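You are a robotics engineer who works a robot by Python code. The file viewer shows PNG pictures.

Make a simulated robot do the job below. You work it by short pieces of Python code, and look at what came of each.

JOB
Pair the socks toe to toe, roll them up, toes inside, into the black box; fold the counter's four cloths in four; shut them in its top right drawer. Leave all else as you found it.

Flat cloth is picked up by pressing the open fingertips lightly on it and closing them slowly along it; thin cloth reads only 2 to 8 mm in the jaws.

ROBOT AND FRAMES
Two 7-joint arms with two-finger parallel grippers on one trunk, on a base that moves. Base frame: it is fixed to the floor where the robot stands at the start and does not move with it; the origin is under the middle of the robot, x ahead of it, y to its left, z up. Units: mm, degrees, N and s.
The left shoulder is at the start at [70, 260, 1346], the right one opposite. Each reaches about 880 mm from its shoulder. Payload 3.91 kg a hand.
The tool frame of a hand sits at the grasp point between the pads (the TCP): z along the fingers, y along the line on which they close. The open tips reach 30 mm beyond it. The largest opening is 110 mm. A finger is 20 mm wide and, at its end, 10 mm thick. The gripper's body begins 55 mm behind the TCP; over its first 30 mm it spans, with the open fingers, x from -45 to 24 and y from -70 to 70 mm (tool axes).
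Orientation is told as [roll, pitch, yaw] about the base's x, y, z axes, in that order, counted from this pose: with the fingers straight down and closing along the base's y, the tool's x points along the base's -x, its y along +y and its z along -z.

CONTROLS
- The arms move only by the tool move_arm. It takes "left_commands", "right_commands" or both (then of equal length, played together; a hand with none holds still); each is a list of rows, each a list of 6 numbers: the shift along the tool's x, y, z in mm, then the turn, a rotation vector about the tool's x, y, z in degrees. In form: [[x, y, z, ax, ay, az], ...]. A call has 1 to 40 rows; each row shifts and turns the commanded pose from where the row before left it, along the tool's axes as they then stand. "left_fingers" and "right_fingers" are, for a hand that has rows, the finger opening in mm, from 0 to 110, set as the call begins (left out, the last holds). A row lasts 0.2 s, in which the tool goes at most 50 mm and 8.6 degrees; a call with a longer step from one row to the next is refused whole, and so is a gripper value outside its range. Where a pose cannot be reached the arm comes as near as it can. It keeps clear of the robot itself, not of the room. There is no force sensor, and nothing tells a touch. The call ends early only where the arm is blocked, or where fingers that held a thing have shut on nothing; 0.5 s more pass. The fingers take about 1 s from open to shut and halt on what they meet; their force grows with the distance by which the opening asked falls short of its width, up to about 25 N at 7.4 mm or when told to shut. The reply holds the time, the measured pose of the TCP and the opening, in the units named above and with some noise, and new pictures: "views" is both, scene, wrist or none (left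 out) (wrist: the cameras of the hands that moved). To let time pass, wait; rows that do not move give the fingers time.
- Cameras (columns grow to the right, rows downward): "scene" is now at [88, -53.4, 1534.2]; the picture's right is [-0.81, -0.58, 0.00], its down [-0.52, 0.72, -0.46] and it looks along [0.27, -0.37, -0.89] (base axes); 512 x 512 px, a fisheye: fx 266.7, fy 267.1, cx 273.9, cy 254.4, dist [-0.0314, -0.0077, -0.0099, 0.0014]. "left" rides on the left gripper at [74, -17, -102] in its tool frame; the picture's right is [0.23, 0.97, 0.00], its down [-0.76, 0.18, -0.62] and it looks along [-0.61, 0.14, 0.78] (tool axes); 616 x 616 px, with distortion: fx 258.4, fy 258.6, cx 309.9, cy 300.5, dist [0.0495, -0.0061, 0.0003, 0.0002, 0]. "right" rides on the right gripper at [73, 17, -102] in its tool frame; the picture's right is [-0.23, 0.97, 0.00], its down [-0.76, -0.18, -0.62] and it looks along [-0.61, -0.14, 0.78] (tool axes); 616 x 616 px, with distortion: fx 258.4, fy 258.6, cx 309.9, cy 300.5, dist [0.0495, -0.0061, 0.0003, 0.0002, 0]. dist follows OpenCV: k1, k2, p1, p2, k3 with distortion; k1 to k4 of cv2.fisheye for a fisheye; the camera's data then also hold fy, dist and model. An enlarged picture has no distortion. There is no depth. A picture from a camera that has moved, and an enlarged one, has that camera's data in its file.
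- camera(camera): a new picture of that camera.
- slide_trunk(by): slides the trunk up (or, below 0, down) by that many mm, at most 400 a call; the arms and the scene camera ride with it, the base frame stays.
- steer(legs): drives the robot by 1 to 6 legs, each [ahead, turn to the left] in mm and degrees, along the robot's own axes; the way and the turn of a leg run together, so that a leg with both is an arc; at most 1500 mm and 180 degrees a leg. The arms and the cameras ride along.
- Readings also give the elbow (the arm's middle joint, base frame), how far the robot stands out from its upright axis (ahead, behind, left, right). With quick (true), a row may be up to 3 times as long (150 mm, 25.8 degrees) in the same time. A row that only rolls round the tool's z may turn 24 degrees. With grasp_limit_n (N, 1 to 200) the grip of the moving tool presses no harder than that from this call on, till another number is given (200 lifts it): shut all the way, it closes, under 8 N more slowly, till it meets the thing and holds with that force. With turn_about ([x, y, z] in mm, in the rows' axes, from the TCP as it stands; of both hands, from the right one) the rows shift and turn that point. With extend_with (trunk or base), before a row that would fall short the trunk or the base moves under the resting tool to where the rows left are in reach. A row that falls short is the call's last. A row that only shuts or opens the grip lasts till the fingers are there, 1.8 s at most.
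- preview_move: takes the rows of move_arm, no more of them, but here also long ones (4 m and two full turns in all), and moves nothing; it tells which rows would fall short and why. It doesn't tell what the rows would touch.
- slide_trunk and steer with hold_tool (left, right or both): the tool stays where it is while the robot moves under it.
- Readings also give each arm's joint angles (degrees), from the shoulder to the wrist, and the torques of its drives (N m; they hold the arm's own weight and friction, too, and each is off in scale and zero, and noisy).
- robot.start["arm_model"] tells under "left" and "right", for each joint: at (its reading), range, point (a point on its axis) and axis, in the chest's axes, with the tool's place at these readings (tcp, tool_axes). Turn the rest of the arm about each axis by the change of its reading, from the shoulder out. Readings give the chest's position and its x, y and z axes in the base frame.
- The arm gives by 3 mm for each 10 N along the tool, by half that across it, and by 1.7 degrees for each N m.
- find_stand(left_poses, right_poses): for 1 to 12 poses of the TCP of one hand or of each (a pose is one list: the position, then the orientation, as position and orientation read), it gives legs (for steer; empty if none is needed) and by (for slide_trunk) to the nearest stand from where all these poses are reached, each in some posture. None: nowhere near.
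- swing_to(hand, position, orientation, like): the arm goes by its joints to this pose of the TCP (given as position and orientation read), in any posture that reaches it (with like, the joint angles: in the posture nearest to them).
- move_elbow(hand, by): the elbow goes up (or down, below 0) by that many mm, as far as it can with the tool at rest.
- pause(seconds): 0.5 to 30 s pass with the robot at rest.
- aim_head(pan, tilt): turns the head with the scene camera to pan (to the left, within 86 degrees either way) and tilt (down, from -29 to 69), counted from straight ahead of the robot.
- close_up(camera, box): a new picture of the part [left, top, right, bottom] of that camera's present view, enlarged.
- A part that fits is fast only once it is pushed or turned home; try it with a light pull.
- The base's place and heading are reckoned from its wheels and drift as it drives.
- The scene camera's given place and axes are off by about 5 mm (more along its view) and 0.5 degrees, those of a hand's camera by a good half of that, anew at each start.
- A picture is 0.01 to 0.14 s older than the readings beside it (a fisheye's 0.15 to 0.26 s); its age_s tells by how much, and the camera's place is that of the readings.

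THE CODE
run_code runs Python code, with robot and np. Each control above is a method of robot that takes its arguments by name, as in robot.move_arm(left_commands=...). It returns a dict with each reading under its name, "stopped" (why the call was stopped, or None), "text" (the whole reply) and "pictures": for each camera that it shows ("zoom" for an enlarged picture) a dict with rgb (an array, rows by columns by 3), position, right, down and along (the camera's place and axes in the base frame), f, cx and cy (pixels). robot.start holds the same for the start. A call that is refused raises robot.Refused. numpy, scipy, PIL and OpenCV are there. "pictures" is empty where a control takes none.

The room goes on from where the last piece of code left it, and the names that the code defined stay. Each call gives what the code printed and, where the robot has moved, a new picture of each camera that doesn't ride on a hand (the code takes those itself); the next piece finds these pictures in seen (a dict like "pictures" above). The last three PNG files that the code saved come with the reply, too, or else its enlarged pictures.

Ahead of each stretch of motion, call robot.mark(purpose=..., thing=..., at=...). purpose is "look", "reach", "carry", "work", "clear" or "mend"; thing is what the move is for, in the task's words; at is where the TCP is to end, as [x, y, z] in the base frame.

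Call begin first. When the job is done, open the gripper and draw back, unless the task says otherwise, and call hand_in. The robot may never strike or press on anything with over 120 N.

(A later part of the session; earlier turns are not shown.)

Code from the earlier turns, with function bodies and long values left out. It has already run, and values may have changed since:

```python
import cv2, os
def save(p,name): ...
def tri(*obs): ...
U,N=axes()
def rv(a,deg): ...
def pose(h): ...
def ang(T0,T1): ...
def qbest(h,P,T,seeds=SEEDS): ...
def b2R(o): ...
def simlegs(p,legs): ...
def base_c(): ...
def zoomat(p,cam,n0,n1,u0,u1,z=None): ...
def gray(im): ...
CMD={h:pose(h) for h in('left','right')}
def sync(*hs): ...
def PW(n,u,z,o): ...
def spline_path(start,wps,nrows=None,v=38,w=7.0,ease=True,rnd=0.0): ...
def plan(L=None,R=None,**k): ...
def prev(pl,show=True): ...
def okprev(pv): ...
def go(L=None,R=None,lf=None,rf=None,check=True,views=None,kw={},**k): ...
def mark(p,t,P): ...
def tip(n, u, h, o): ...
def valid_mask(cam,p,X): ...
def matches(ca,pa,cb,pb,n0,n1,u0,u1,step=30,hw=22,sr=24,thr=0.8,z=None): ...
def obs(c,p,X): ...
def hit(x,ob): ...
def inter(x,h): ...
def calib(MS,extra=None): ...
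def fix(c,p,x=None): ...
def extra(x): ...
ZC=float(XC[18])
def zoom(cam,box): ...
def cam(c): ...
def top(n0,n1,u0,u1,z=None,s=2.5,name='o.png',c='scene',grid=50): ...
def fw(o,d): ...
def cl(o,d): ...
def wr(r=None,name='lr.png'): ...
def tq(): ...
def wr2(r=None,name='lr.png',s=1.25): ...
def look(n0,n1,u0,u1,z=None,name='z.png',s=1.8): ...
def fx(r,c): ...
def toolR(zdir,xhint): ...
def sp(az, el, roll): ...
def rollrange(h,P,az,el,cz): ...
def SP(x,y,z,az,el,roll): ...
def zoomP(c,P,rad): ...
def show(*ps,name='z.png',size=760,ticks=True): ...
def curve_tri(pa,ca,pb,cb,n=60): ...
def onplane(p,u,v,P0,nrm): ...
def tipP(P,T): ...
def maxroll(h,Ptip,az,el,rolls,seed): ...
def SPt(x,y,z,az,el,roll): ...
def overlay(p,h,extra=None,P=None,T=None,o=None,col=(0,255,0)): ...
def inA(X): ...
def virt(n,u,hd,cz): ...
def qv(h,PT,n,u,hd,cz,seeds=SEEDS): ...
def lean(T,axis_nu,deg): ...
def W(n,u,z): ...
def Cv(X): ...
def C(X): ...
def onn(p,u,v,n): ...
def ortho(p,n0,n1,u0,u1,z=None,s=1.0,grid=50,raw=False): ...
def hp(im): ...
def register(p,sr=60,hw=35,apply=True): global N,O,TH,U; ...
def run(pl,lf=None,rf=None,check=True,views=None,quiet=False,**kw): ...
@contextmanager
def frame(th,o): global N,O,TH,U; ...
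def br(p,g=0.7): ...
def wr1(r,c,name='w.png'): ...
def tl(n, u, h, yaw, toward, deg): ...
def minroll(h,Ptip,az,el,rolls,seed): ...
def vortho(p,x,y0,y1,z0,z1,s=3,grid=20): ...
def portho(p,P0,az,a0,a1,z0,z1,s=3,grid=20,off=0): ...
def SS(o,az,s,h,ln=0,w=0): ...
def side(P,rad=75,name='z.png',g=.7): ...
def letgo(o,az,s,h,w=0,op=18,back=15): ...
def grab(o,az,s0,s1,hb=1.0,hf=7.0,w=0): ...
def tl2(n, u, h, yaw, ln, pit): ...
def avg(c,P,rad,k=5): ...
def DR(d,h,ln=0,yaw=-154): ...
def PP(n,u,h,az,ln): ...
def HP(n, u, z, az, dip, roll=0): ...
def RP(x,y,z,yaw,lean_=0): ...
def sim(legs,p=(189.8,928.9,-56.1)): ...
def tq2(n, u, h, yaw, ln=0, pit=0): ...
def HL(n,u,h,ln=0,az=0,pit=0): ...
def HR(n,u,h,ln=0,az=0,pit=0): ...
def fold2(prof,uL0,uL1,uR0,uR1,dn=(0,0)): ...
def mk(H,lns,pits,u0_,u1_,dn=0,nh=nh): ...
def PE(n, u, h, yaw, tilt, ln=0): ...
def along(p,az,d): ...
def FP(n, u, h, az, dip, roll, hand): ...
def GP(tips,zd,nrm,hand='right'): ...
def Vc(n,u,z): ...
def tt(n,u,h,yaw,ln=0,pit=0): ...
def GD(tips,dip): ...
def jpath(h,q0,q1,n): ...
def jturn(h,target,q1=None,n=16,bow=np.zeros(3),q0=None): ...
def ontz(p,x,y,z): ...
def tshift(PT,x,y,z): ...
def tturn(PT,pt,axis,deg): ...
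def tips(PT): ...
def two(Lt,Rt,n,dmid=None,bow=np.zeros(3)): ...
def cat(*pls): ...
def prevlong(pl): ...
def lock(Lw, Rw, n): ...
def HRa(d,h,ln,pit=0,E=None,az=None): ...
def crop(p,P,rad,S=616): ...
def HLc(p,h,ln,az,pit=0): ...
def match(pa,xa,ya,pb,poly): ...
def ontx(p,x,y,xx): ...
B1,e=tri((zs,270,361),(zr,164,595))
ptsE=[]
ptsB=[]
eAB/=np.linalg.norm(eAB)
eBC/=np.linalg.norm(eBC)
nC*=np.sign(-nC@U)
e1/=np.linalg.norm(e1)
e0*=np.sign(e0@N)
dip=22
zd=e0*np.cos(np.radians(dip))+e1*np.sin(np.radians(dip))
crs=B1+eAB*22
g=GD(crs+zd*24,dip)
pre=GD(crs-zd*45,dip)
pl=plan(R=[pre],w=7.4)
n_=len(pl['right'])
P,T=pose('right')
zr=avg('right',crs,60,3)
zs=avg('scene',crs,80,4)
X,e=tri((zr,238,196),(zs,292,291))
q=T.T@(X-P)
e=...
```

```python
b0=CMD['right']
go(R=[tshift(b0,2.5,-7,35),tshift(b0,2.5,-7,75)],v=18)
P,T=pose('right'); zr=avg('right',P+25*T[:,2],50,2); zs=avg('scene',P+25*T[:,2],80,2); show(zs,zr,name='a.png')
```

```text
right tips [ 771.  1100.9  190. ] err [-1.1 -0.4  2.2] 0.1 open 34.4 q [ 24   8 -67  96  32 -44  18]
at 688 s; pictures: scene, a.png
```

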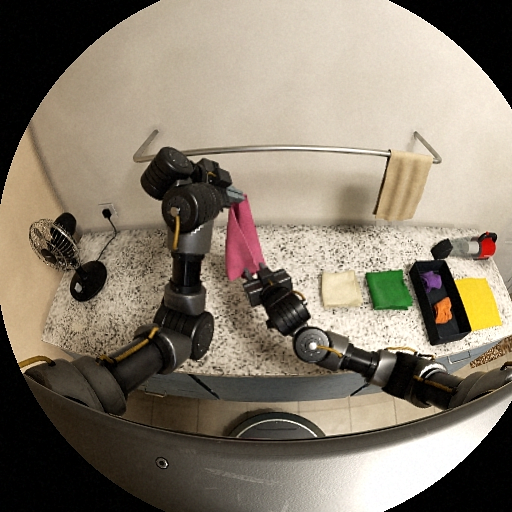

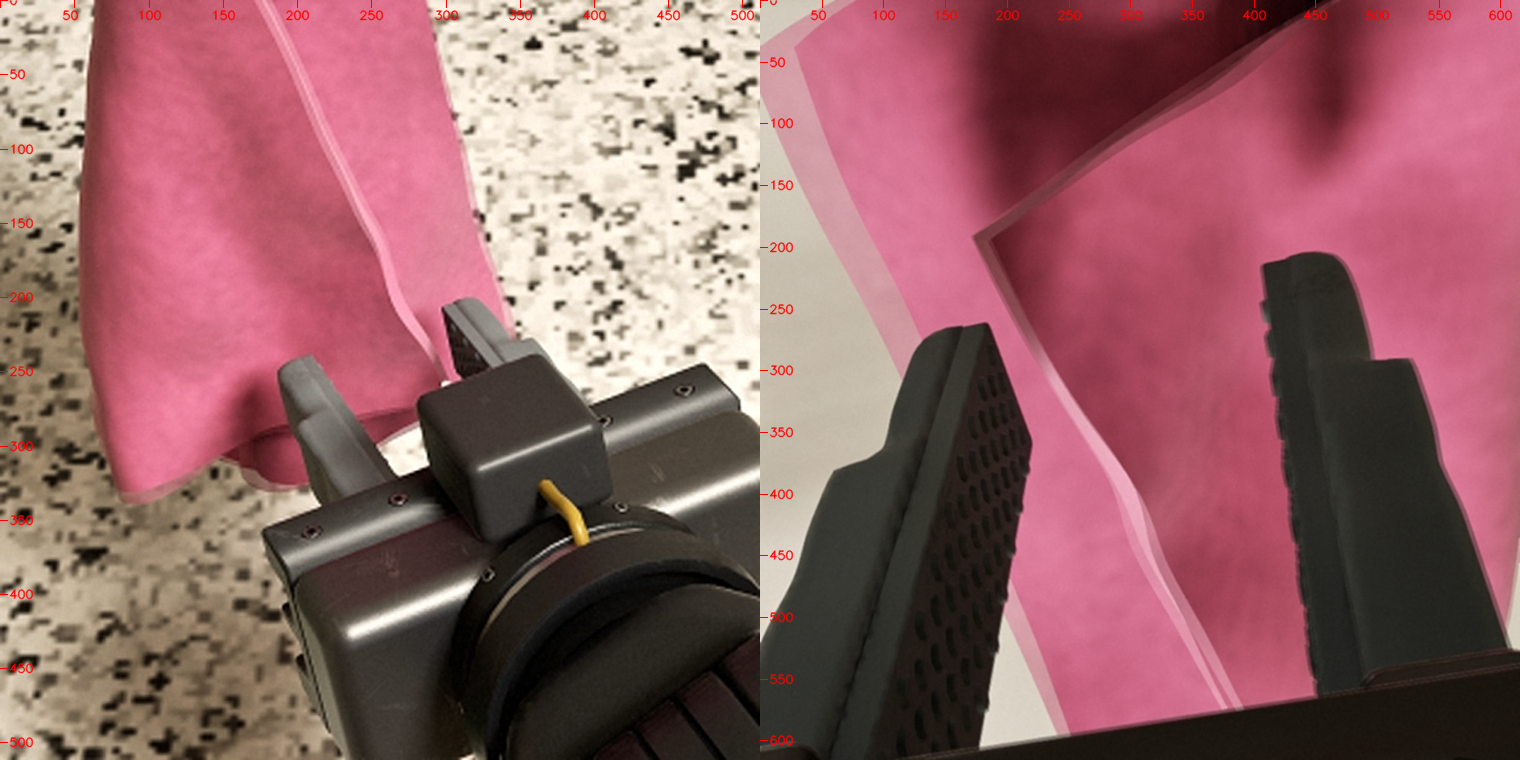

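```python
zr=avg('right',P+25*T[:,2],50,3); zs=avg('scene',P+25*T[:,2],80,3); show(zs,zr,name='a.png')
```

```text
at 688 s; pictures: a.png
```

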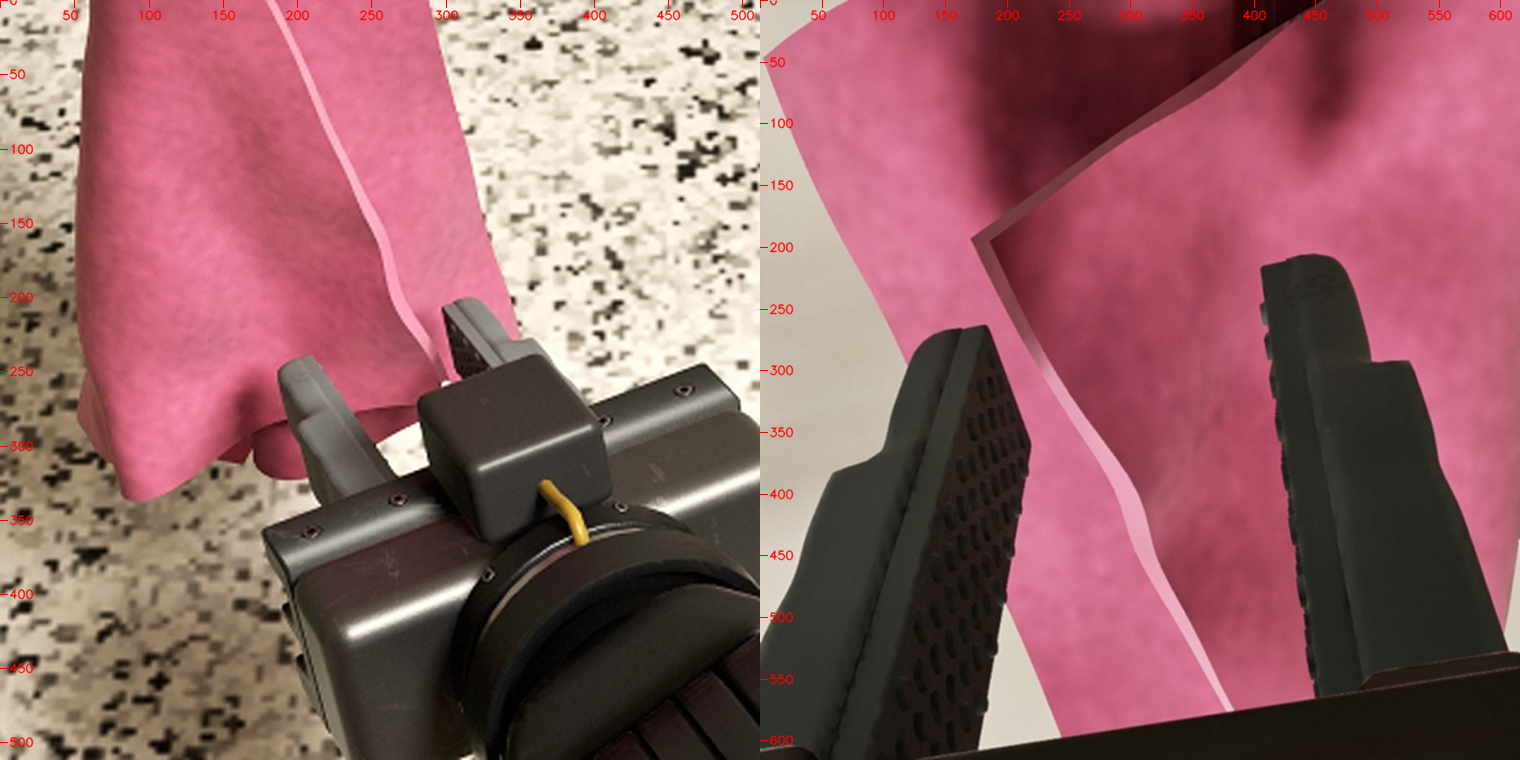

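```python
X,e=tri((zr,178,193),(zs,300,268)); print(C(X)-[0,0,ZC],e,(T.T@(X-P)).round(1))
es=[(302,272),(296,255),(288,238),(268,208),(258,170),(230,105),(200,40)]
EE=[]
for x,y in [(200,245),(232,300),(292,385),(310,445),(350,520)]:
    X2,e=match(zr,x,y,zs,es); EE.append(X2); print('AB',(T.T@(X2-P)).round(1),e)
bs=[(302,268),(280,273),(250,278),(200,283),(175,286),(150,305)]
for x,y in [(230,160),(290,117),(360,77),(420,25)]:
    X2,e=match(zr,x,y,zs,bs); print('BC',(T.T@(X2-P)).round(1),e)
```

```text
[ 777.1 1085.6  169.7] [0.6, 0.6] [ 18.9 -16.6  36.9]
AB [ 14.  -13.9  26.5] 0.0
AB [  2.1 -12.6  29.1] 0.0
AB [-16.5  -7.1  28.5] 0.0
AB [-22.   -4.9  17.6] 0.0
AB [-48.9  -3.6  26.1] 0.0
BC [20.7 -8.4 41.4] 0.1
BC [22.8  1.9 48.7] 0.1
BC [24.  14.4 57.1] 0.0
BC [27.1 26.2 67.9] 0.0
at 688 s; pictures: none, as the robot has not moved
```

```python
b0=CMD['right']; Tn=b0[1]@rv([1,0,0],-48); print(b0[1].T@Tn[:,2])
Ep=P+T@np.array([-2,-13,32.]); off=b0[0]-P
w1=tipP(Ep+off-7*Tn[:,2],Tn); w2=tipP(Ep+off+12*Tn[:,2],Tn); w3=tipP(Ep+off+23*Tn[:,2],Tn)
pl=plan(R=[w1,w2],v=12,w=7.4); prev({'right':pl['right']+[w3]}); run(pl)
P,T=pose('right'); zr=avg('right',P+25*T[:,2],50,3); zr=avg('right',P+25*T[:,2],50,2); zs=avg('scene',P+25*T[:,2],80,3); show(zs,zr,name='a.png')
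```

```text
[-0.   0.7  0.7]
11 rows: every row is in reach
  right tips [ 782.2 1101.5  188.2] err [-0.6 -0.3  2.2] 0.5 open 34.4 q [ 41  18 -59  73 -30  13  52]
at 692 s; pictures: scene, a.png
```

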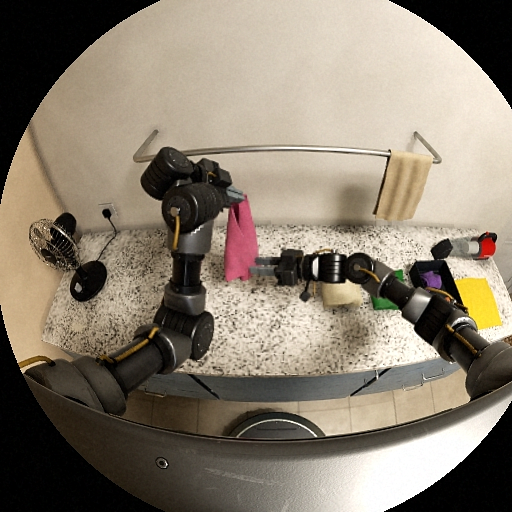

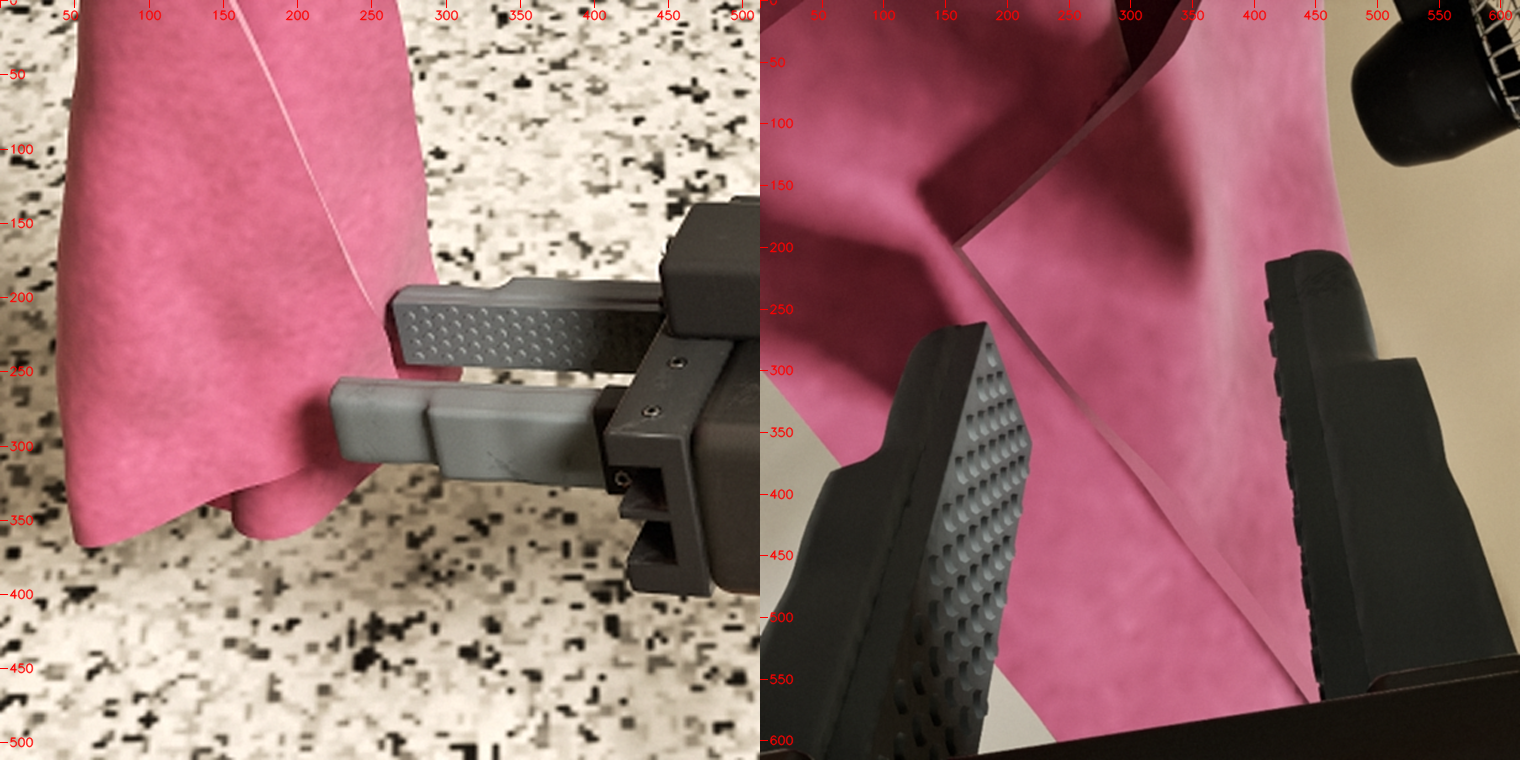

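```python
es=[(290,290),(262,232),(250,200),(205,105),(160,10)]
for x,y in [(158,200),(215,272),(280,348),(350,440),(440,565)]:
    X2,e=match(zr,x,y,zs,es); print('AB',(T.T@(X2-P)).round(1),C(X2)-[0,0,ZC],e)
bs=[(290,295),(240,311),(200,320),(160,329),(110,350),(60,367)]
for x,y in [(200,165),(260,112),(320,58),(345,20)]:
    X2,e=match(zr,x,y,zs,bs); print('BC',(T.T@(X2-P)).round(1),C(X2)-[0,0,ZC],e)
r=cam('right'); zs2=avg('scene',W(800,1110,ZC+250),190,3); show(zs2,r,name='a.png')
```

```text
AB [ 21.5 -18.2  27.8] [ 790.7 1090.6  163.6] 0.1
AB [  7.8 -13.6  28. ] [ 791.3 1094.2  177.6] 0.0
AB [-7.8 -7.1 27. ] [ 790.5 1097.6  194.2] 0.0
AB [-28.9   0.3  25.7] [ 790.7 1101.8  216.1] 0.1
AB [-65.9  11.   27. ] [ 794.1 1111.6  253.2] 0.0
BC [26.2 -9.7 25.2] [ 780.8 1090.2  162.3] 0.0
BC [27.2 -1.4 38.8] [ 776.4 1105.4  160.5] 0.0
BC [27.7  7.9 57.3] [ 772.4 1125.6  158.3] 0.1
BC [29.2 12.7 71. ] [ 771.1 1139.7  155. ] 0.0
at 692 s; pictures: a.png
```

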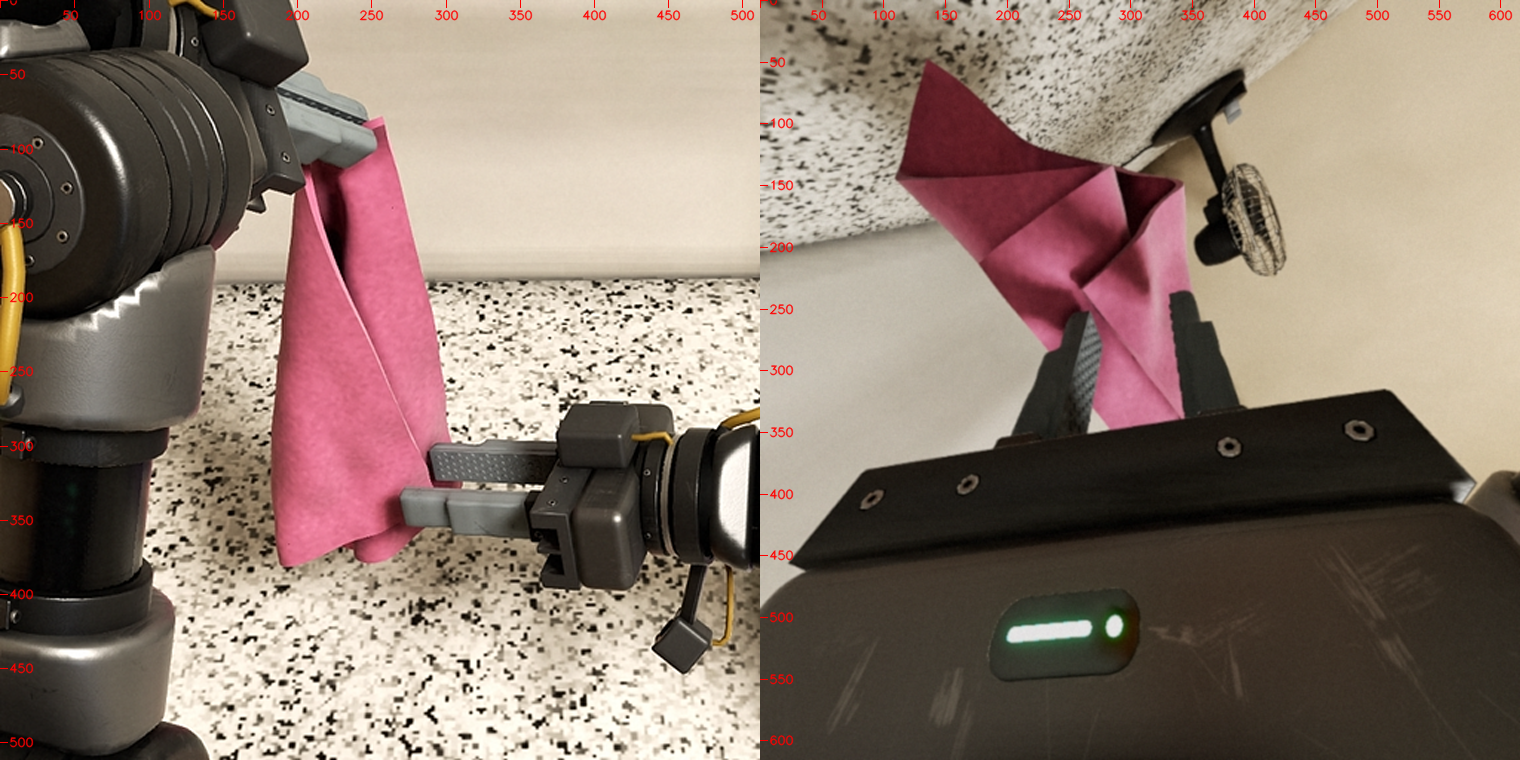

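```python
nC=Vc(0.955,0.28,-0.06); nC/=np.linalg.norm(nC)
e1=np.array([0,0,-1.])+nC*nC[2]; e1/=np.linalg.norm(e1); e0=np.cross(nC,e1); e0*=np.sign(e0@U)
dip=10; zd=e0*np.cos(np.radians(dip))+e1*np.sin(np.radians(dip)); Ep=W(791,1095,ZC+182-2)
# far finger's inner face 6 mm behind the flap's middle
w1=GD(Ep+nC*(6.5-17)+zd*1,dip); w2=GD(Ep+nC*(6-17)+zd*22,dip)
print(ang(CMD['right'][1],w1[1]),C(tips(w1)),Cv(w1[1][:,0]*100))
pl=plan(R=[w1,w2],v=9,w=7.4); pv=prev(pl)
if okprev(pv):
    run(pl)
    P,T=pose('right'); zr=avg('right',P+25*T[:,2],50,3); zr=avg('right',P+25*T[:,2],50,2); zs=avg('scene',P+25*T[:,2],80,3); show(zs,zr,name='a.png')
```

```text
37.70213251935416 [ 780.7 1093.  1021.2] [ -0.8 -18.3 -98.3]
9 rows: every row is in reach
  right tips [ 773.  1112.1  180.1] err [-1.1 -0.6  3.1] 0.4 open 34.4 q [  60   -4 -107   16   -1   80   60]
at 696 s; pictures: scene, a.png
```

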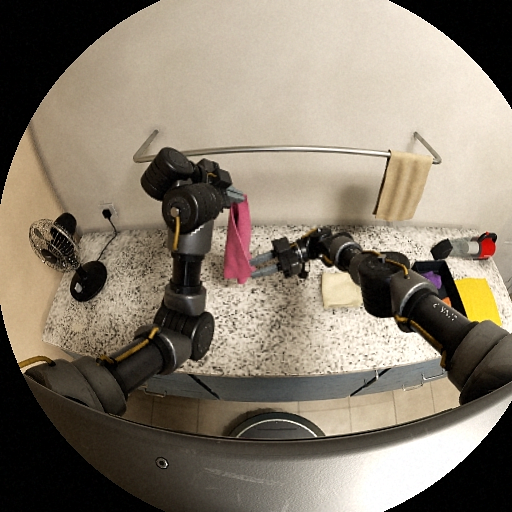

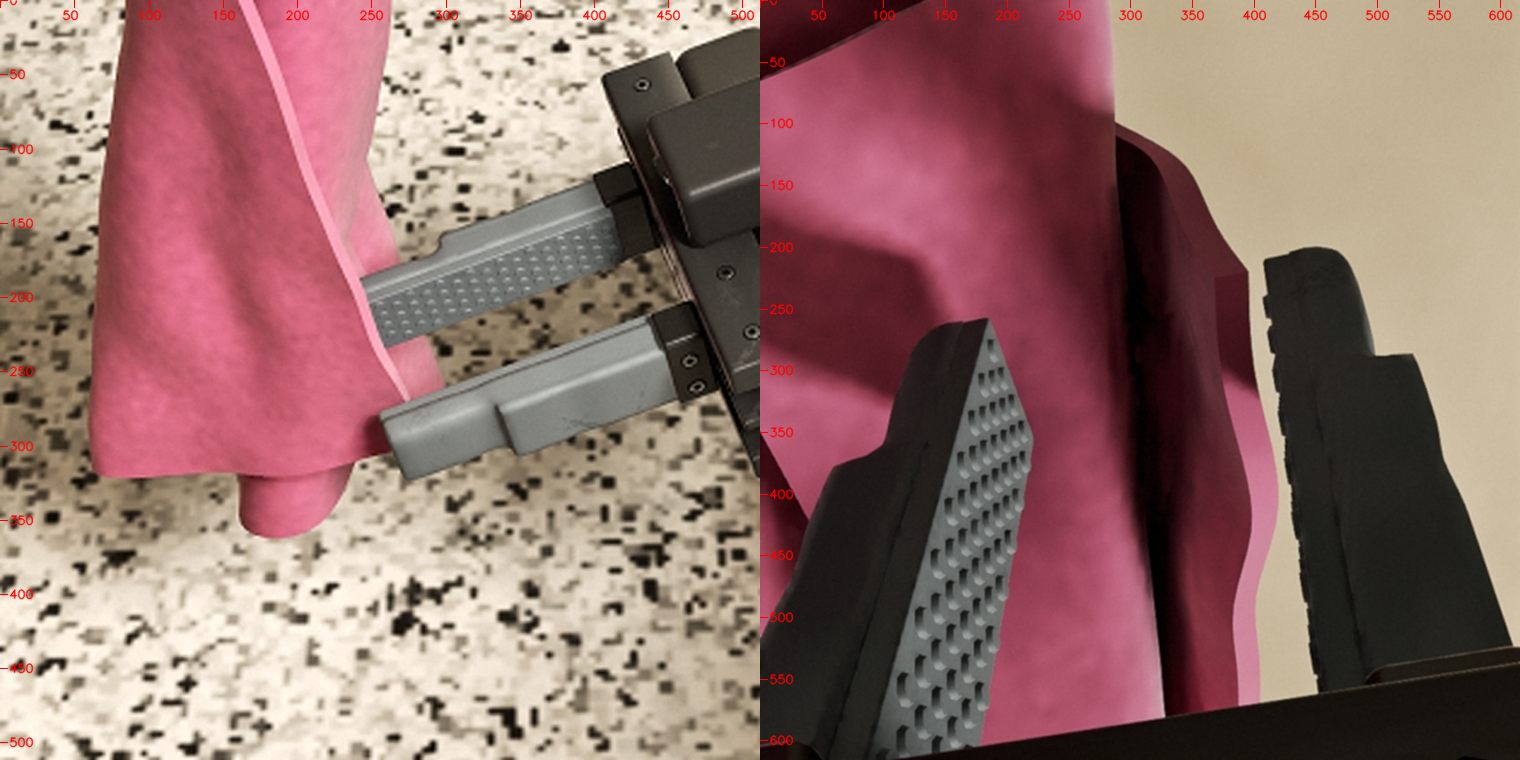

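```python
ims=[]
for i in range(6):
    robot.pause(seconds=0.6); a=zoomP('right',P+25*T[:,2],50); b=zoomP('scene',P+25*T[:,2],80)
    ims.append(np.vstack([cv2.resize(b['rgb'],(280,280)),cv2.resize(a['rgb'],(280,280))]))
save(np.hstack(ims),'a.png')
```

```text
at 702 s; pictures: scene, a.png
```

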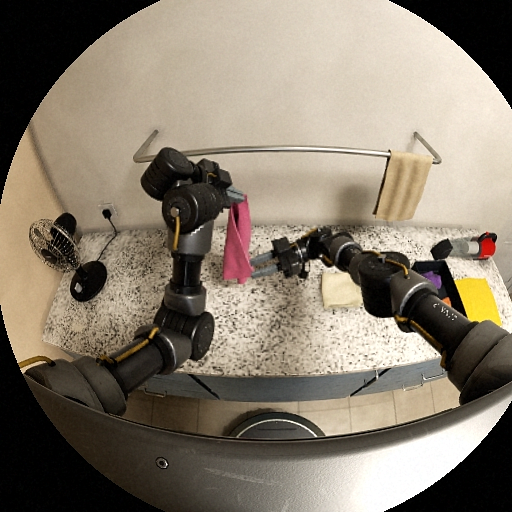

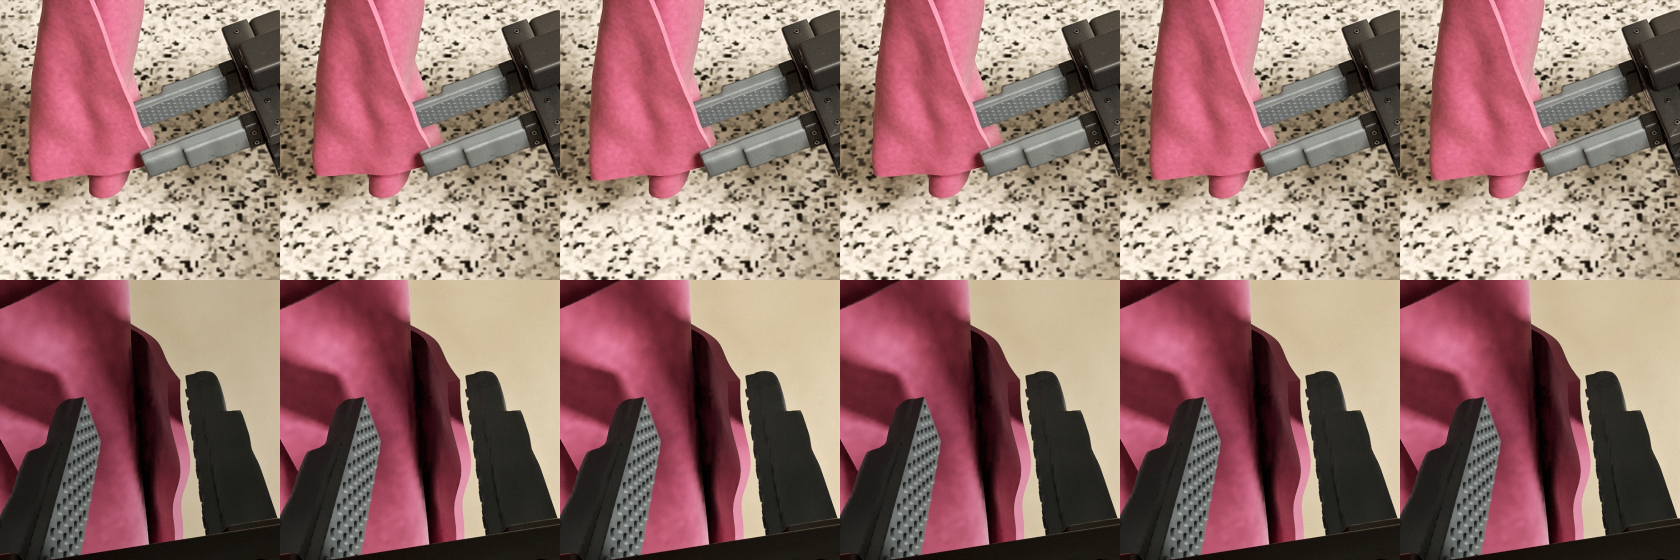

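```python
es=[(290,295),(275,270),(255,228),(240,185),(210,110),(165,5)]
for x,y in [(382,222),(388,290),(405,360),(407,410),(395,490),(396,560)]:
    X2,e=match(zr,x,y,zs,es); print('AB',(T.T@(X2-P)).round(1),C(X2)-[0,0,ZC],e)
bs=[(290,297),(255,305),(200,319),(150,319),(70,319)]
for x,y in [(362,185),(338,140),(305,115)]:
    X2,e=match(zr,x,y,zs,bs); print('BC',(T.T@(X2-P)).round(1),C(X2)-[0,0,ZC],e)
```

```text
AB [13.  13.3 20.3] [ 763.  1096.9  169.7] 2.0
AB [ 3.3 13.5 20.2] [ 762.9 1098.5  179.3] 0.0
AB [-10.6  13.8  21.3] [ 762.4 1101.8  192.9] 0.1
AB [-21.3  12.2  21.8] [ 763.8 1104.7  203.2] 0.1
AB [-39.3   6.8  22.1] [ 769.1 1109.7  220.5] 0.1
AB [-57.3   3.6  21.7] [ 772.4 1113.4  238.1] 0.1
BC [ 8.5 11.2 48.6] [ 756.9 1125.   169.3] 0.0
BC [13.8  7.5 56.1] [ 758.2 1132.2  162.7] 1.0
BC [19.5  3.  56.1] [ 762.6 1132.4  156.8] 0.9
at 702 s; pictures: none, as the robot has not moved
```

```python
b0=CMD['right']
go(R=[tshift(b0,-3,10,2),tshift(b0,-6,19,10)],v=8)
robot.pause(seconds=0.5)
P,T=pose('right'); zr=avg('right',P+25*T[:,2],50,2); zs=avg('scene',P+25*T[:,2],80,2); show(zs,zr,name='a.png')
```

```text
right tips [ 752.2 1116.5  185. ] err [-1.  -1.4  2.6] 0.4 open 34.4 q [  62    5 -106   38   -2   67   59]
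at 705 s; pictures: scene, a.png
```

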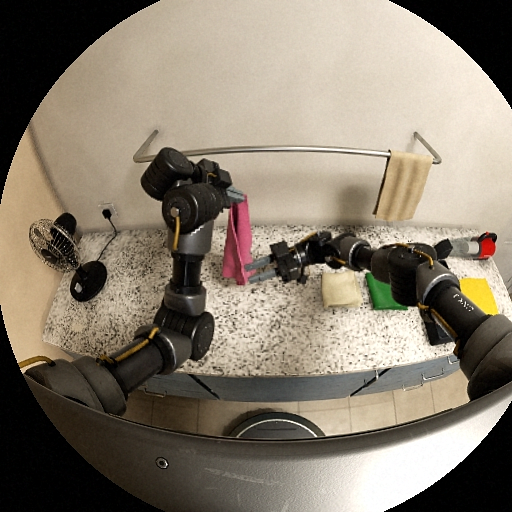

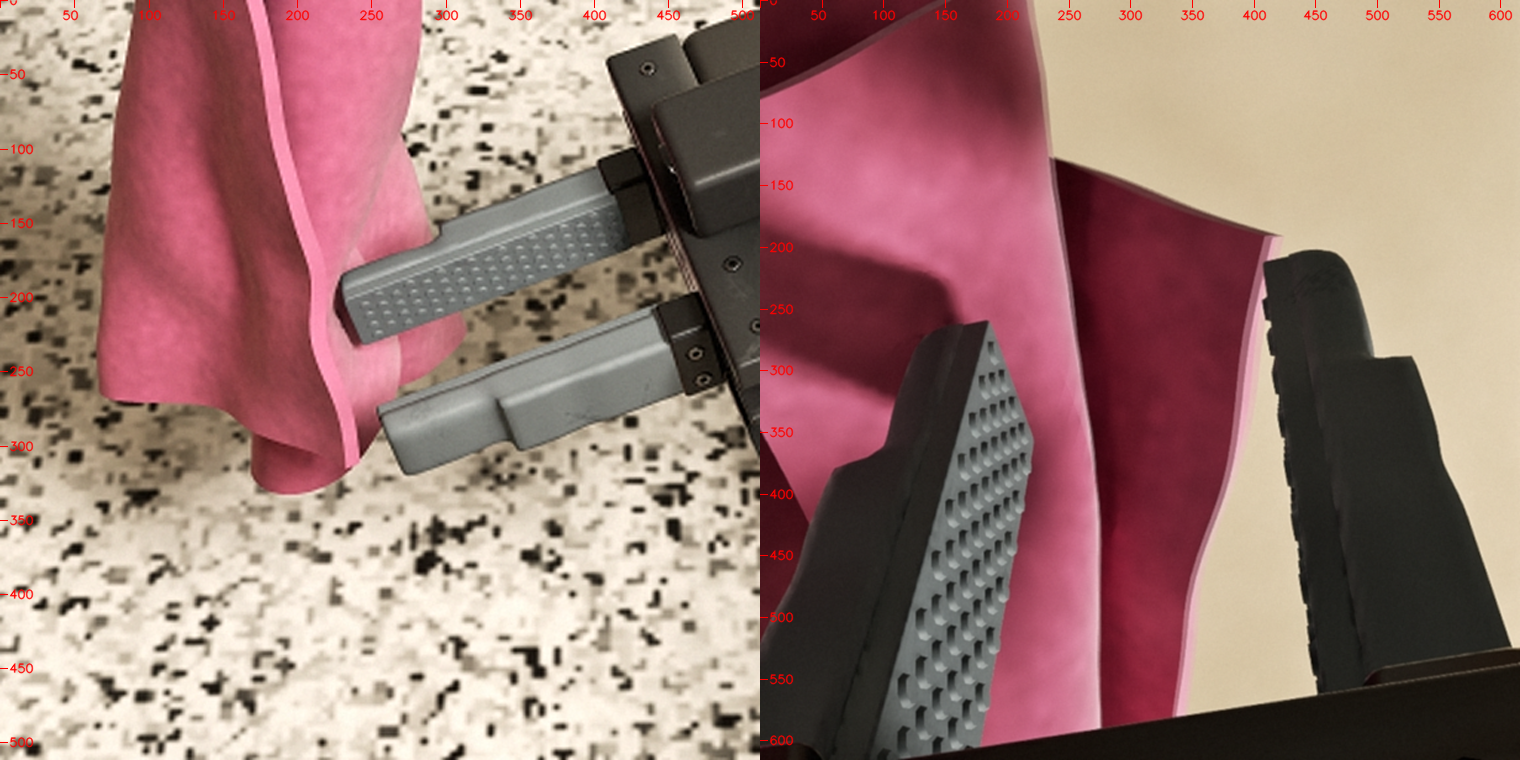

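```python
nC=Vc(np.sin(np.radians(38)),-np.cos(np.radians(38)),0)
e1=np.array([0,0,-1.]); e0=np.cross(nC,e1); e0*=np.sign(e0@N)
dip=20; zd=e0*np.cos(np.radians(dip))+e1*np.sin(np.radians(dip))
pre=GD(W(753,1091,ZC+197)-zd*55,dip)
mark('mend','pink cloth, second corner',pre)
w1=tshift(CMD['right'],0,-6,-48)
pl=plan(R=[w1,pre],v=18,w=7.4); prev(pl); run(pl)
robot.pause(seconds=2)
P,T=pose('right'); zr=avg('right',P+80*T[:,2],70,2); zs=avg('scene',P+80*T[:,2],90,2); show(zs,zr,name='a.png')
```

```text
14 rows: every row is in reach
  right tips [ 711.1 1058.8  218.6] err [-1.  -0.5  2.8] 0.5 open 34.4 q [ 43  27 -95 113  31 -44  41]
at 712 s; pictures: scene, a.png
```

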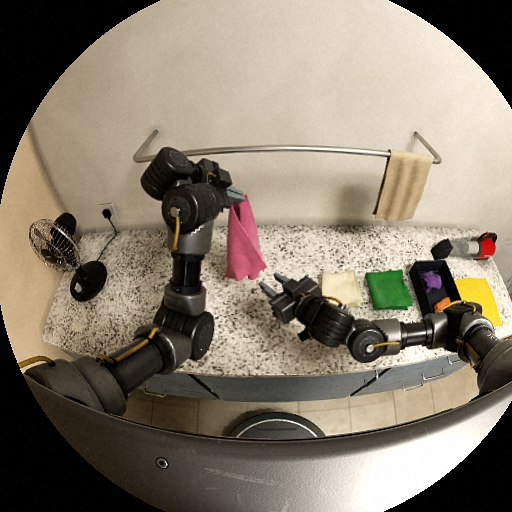

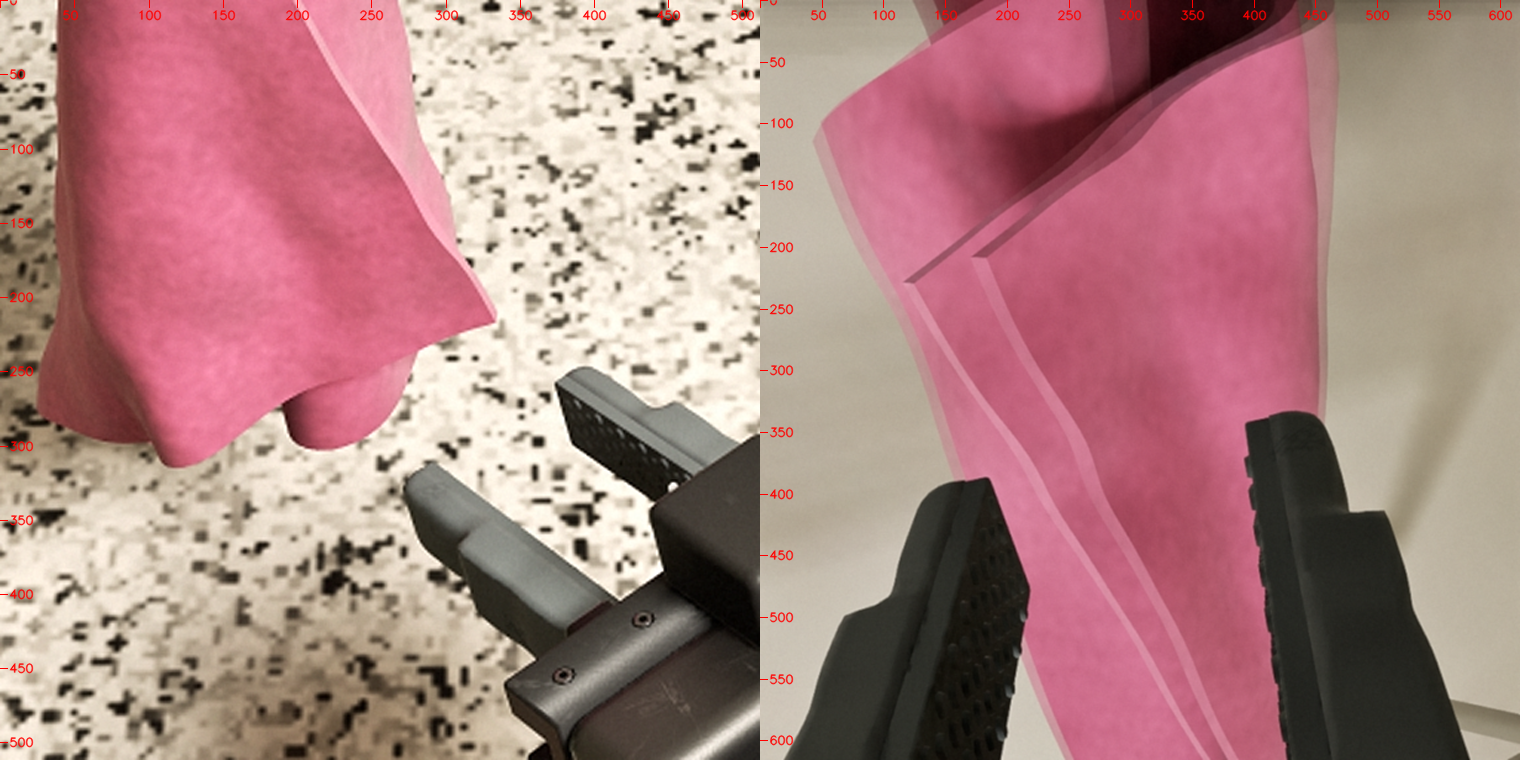

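```python
ims=[]; ts=[]
for i in range(12):
    r_=robot.pause(seconds=0.7 if i<11 else 0.5); a=zoomP('right',P+80*T[:,2],70); ts.append(r_['time'])
    ims.append(cv2.resize(a['rgb'],(280,280)))
print(ts); save(np.vstack([np.hstack(ims[:6]),np.hstack(ims[6:])]),'a.png')
```

```text
[712.6, 714.4, 716.1, 716.8, 717.9, 718.6, 719.5, 720.2, 721.6, 723.0, 723.7, 724.2]
at 724 s; pictures: scene, a.png
```

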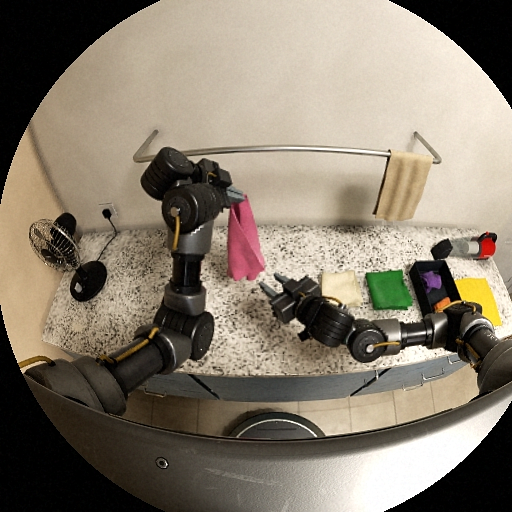

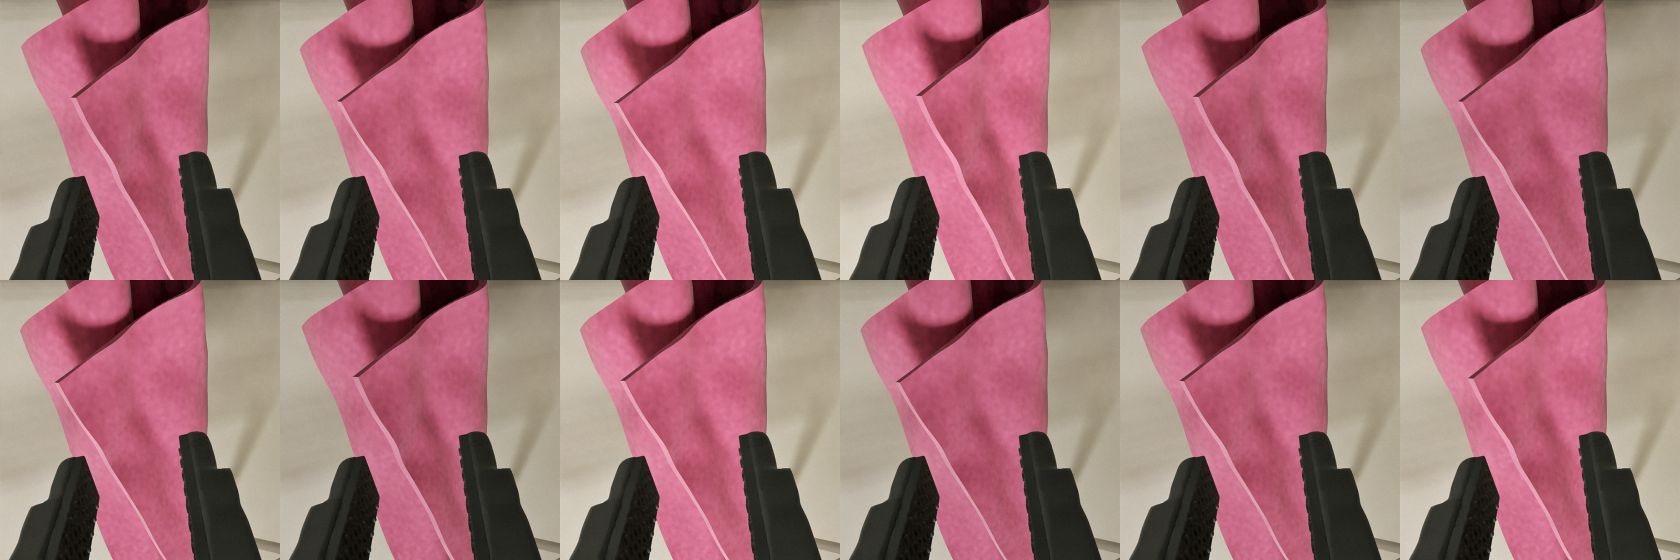

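```python
zr=zoomP('right',P+80*T[:,2],70); zs=zoomP('scene',P+80*T[:,2],90); zr_=zoomP('right',P+80*T[:,2],70); zl=zoom('left',[60,0,360,300]); show(zs,zr,name='a.png'); show(zl,zr_,name='b.png')
```

```text
at 724 s; pictures: a.png, b.png
```

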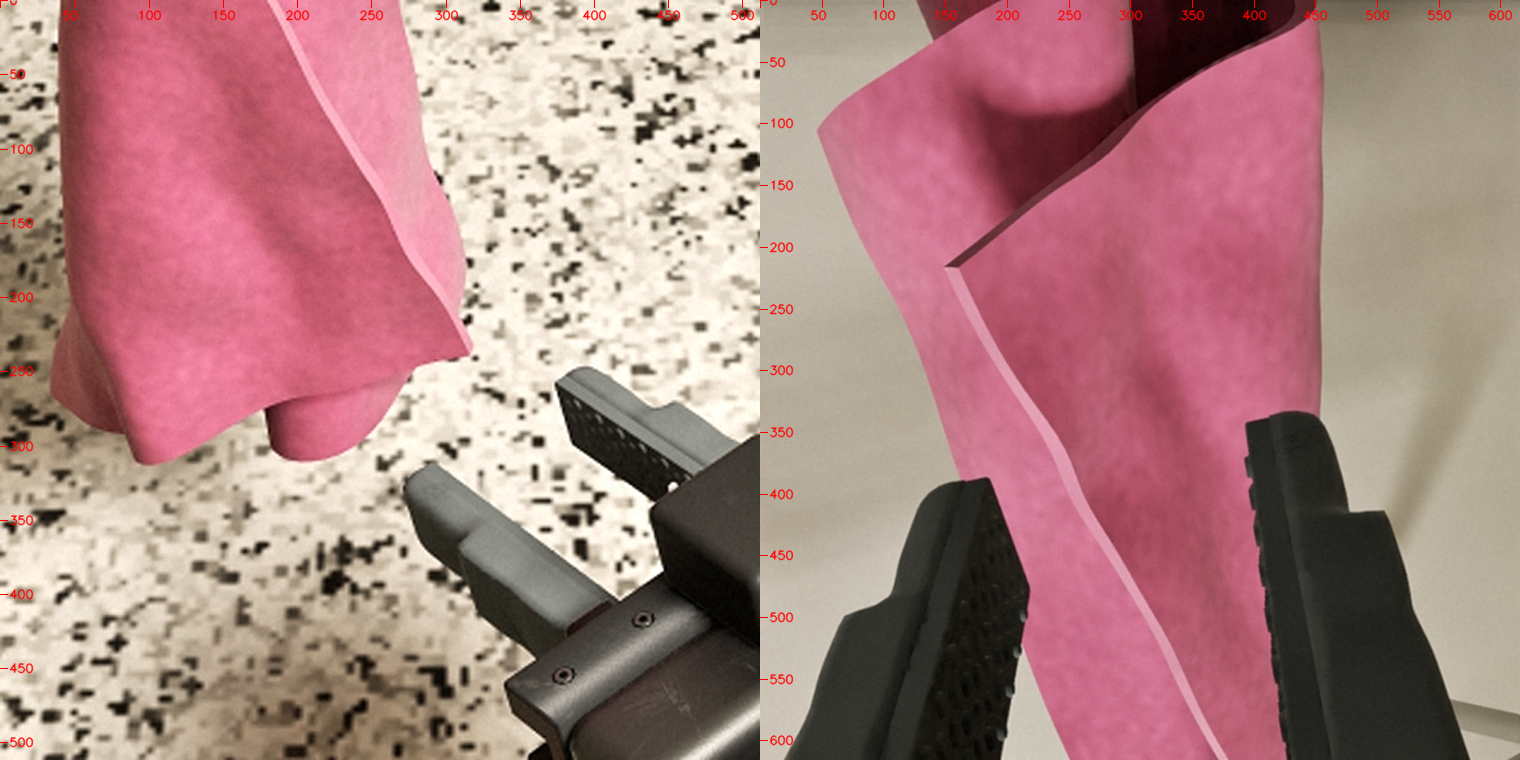

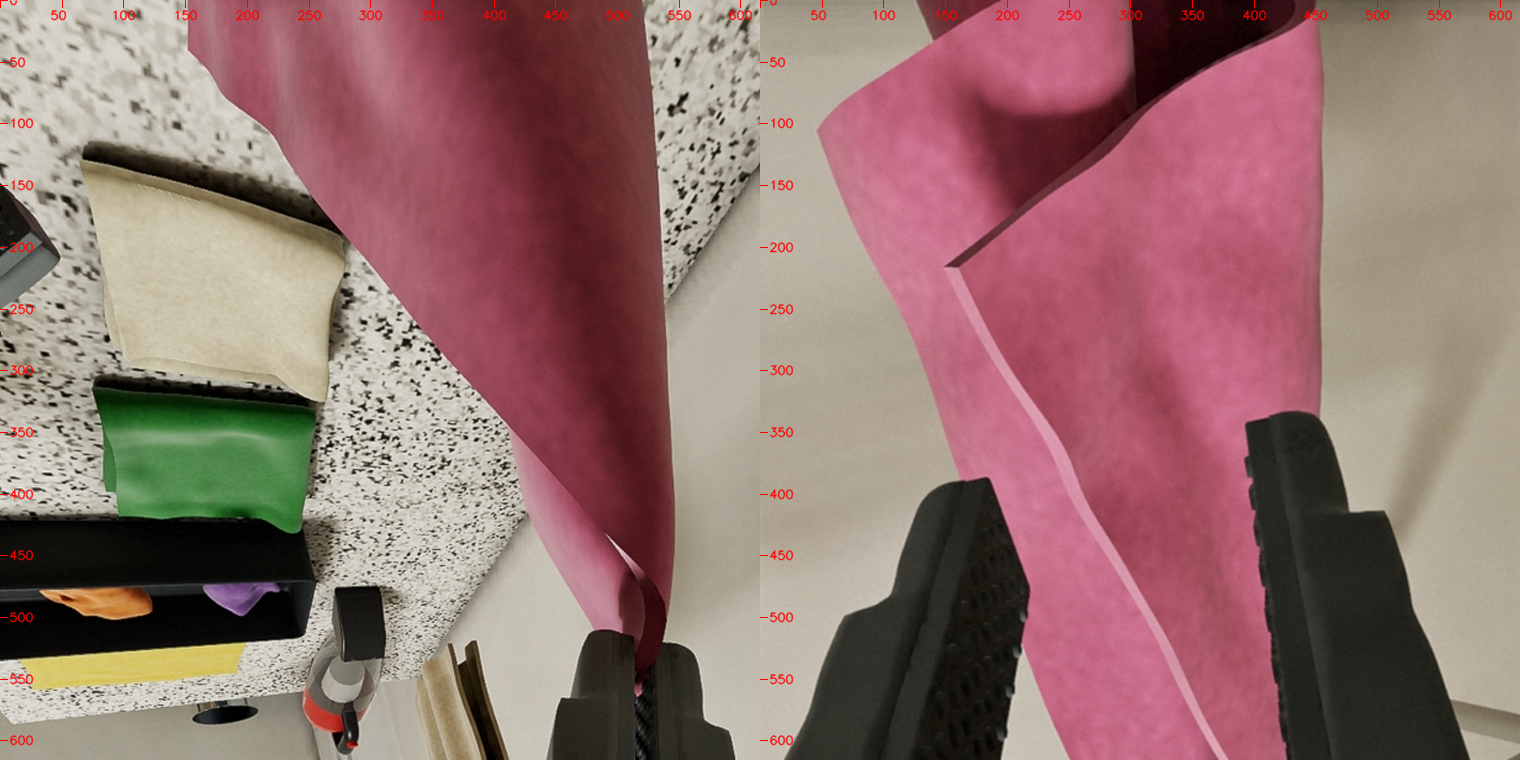

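```python
B1,e=tri((zr,154,216),(zs,317,236)); print('B1',C(B1)-[0,0,ZC],e)
es=[(317,236),(303,207),(270,162),(258,132),(220,70),(185,5)]
EA=[]
for x,y in [(178,265),(205,315),(243,372),(260,410),(310,495)]:
    X2,e=match(zr,x,y,zs,es); EA.append(X2); print('AB',C(X2)-[0,0,ZC],e)
bs=[(317,238),(275,248),(240,260),(180,273),(150,290),(110,310)]
EB=[]
for x,y in [(190,187),(230,155),(280,118),(320,82),(370,50)]:
    X2,e=match(zr,x,y,zs,bs); EB.append(X2); print('BC',C(X2)-[0,0,ZC],e)
fs=[(313,195),(305,225),(280,245),(268,262),(255,290),(230,307),(195,308),(182,290)]
for x,y in [(48,105),(80,75),(140,35),(190,5)]:
    X2,e=match(zr,x,y,zs,fs); print('fold bottom',C(X2)-[0,0,ZC],e)
```

```text
B1 [ 775.8 1068.6  174.9] [0.4, 0.4]
AB [ 791.3 1078.8  185.6] 0.0
AB [ 759.  1067.5  198.4] 0.0
AB [ 780.  1083.9  214.8] 0.0
AB [ 765.3 1078.5  223.1] 0.0
AB [ 754.  1080.4  244.5] 0.0
BC [ 775.6 1079.8  169.9] 0.0
BC [ 775.3 1091.9  164.4] 0.1
BC [ 775.1 1107.9  157.8] 0.1
BC [ 776.8 1123.1  150.3] 0.0
BC [ 771.6 1136.4  145.5] 0.1
fold bottom [ 825.  1070.3  137.8] 1.1
fold bottom [ 810.9 1074.5  135.4] 0.0
fold bottom [ 798.7 1087.9  130.8] 0.0
fold bottom [ 782.6 1094.7  129.9] 0.0
at 724 s; pictures: none, as the robot has not moved
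```

```python
a_=np.radians(84); nC=Vc(np.sin(a_),-np.cos(a_),0)
e1=np.array([0,0,-1.]); e0=np.cross(nC,e1); e0*=np.sign(e0@U)
dip=12; zd=e0*np.cos(np.radians(dip))+e1*np.sin(np.radians(dip))
crs=W(776.5,1074.5,ZC+194-2.5)-nC*3.5
w1=GD(crs-zd*32,dip); w2=GD(crs+zd*20,dip)
mark('reach','pink cloth, second corner',w2)
pl=plan(R=[w1,w2],v=16,w=7.4); prev(pl); run(pl,rf=28)
P,T=pose('right'); zr=zoomP('right',P+25*T[:,2],50); zs=zoomP('scene',P+25*T[:,2],80); show(zs,zr,name='a.png')
```

```text
11 rows: every row is in reach
  right tips [ 773.7 1094.9  189.2] err [-1.3  0.5  1.8] 0.3 open 28.4 q [ 59  20 -99  68   1  32  58]
at 728 s; pictures: scene, a.png
```

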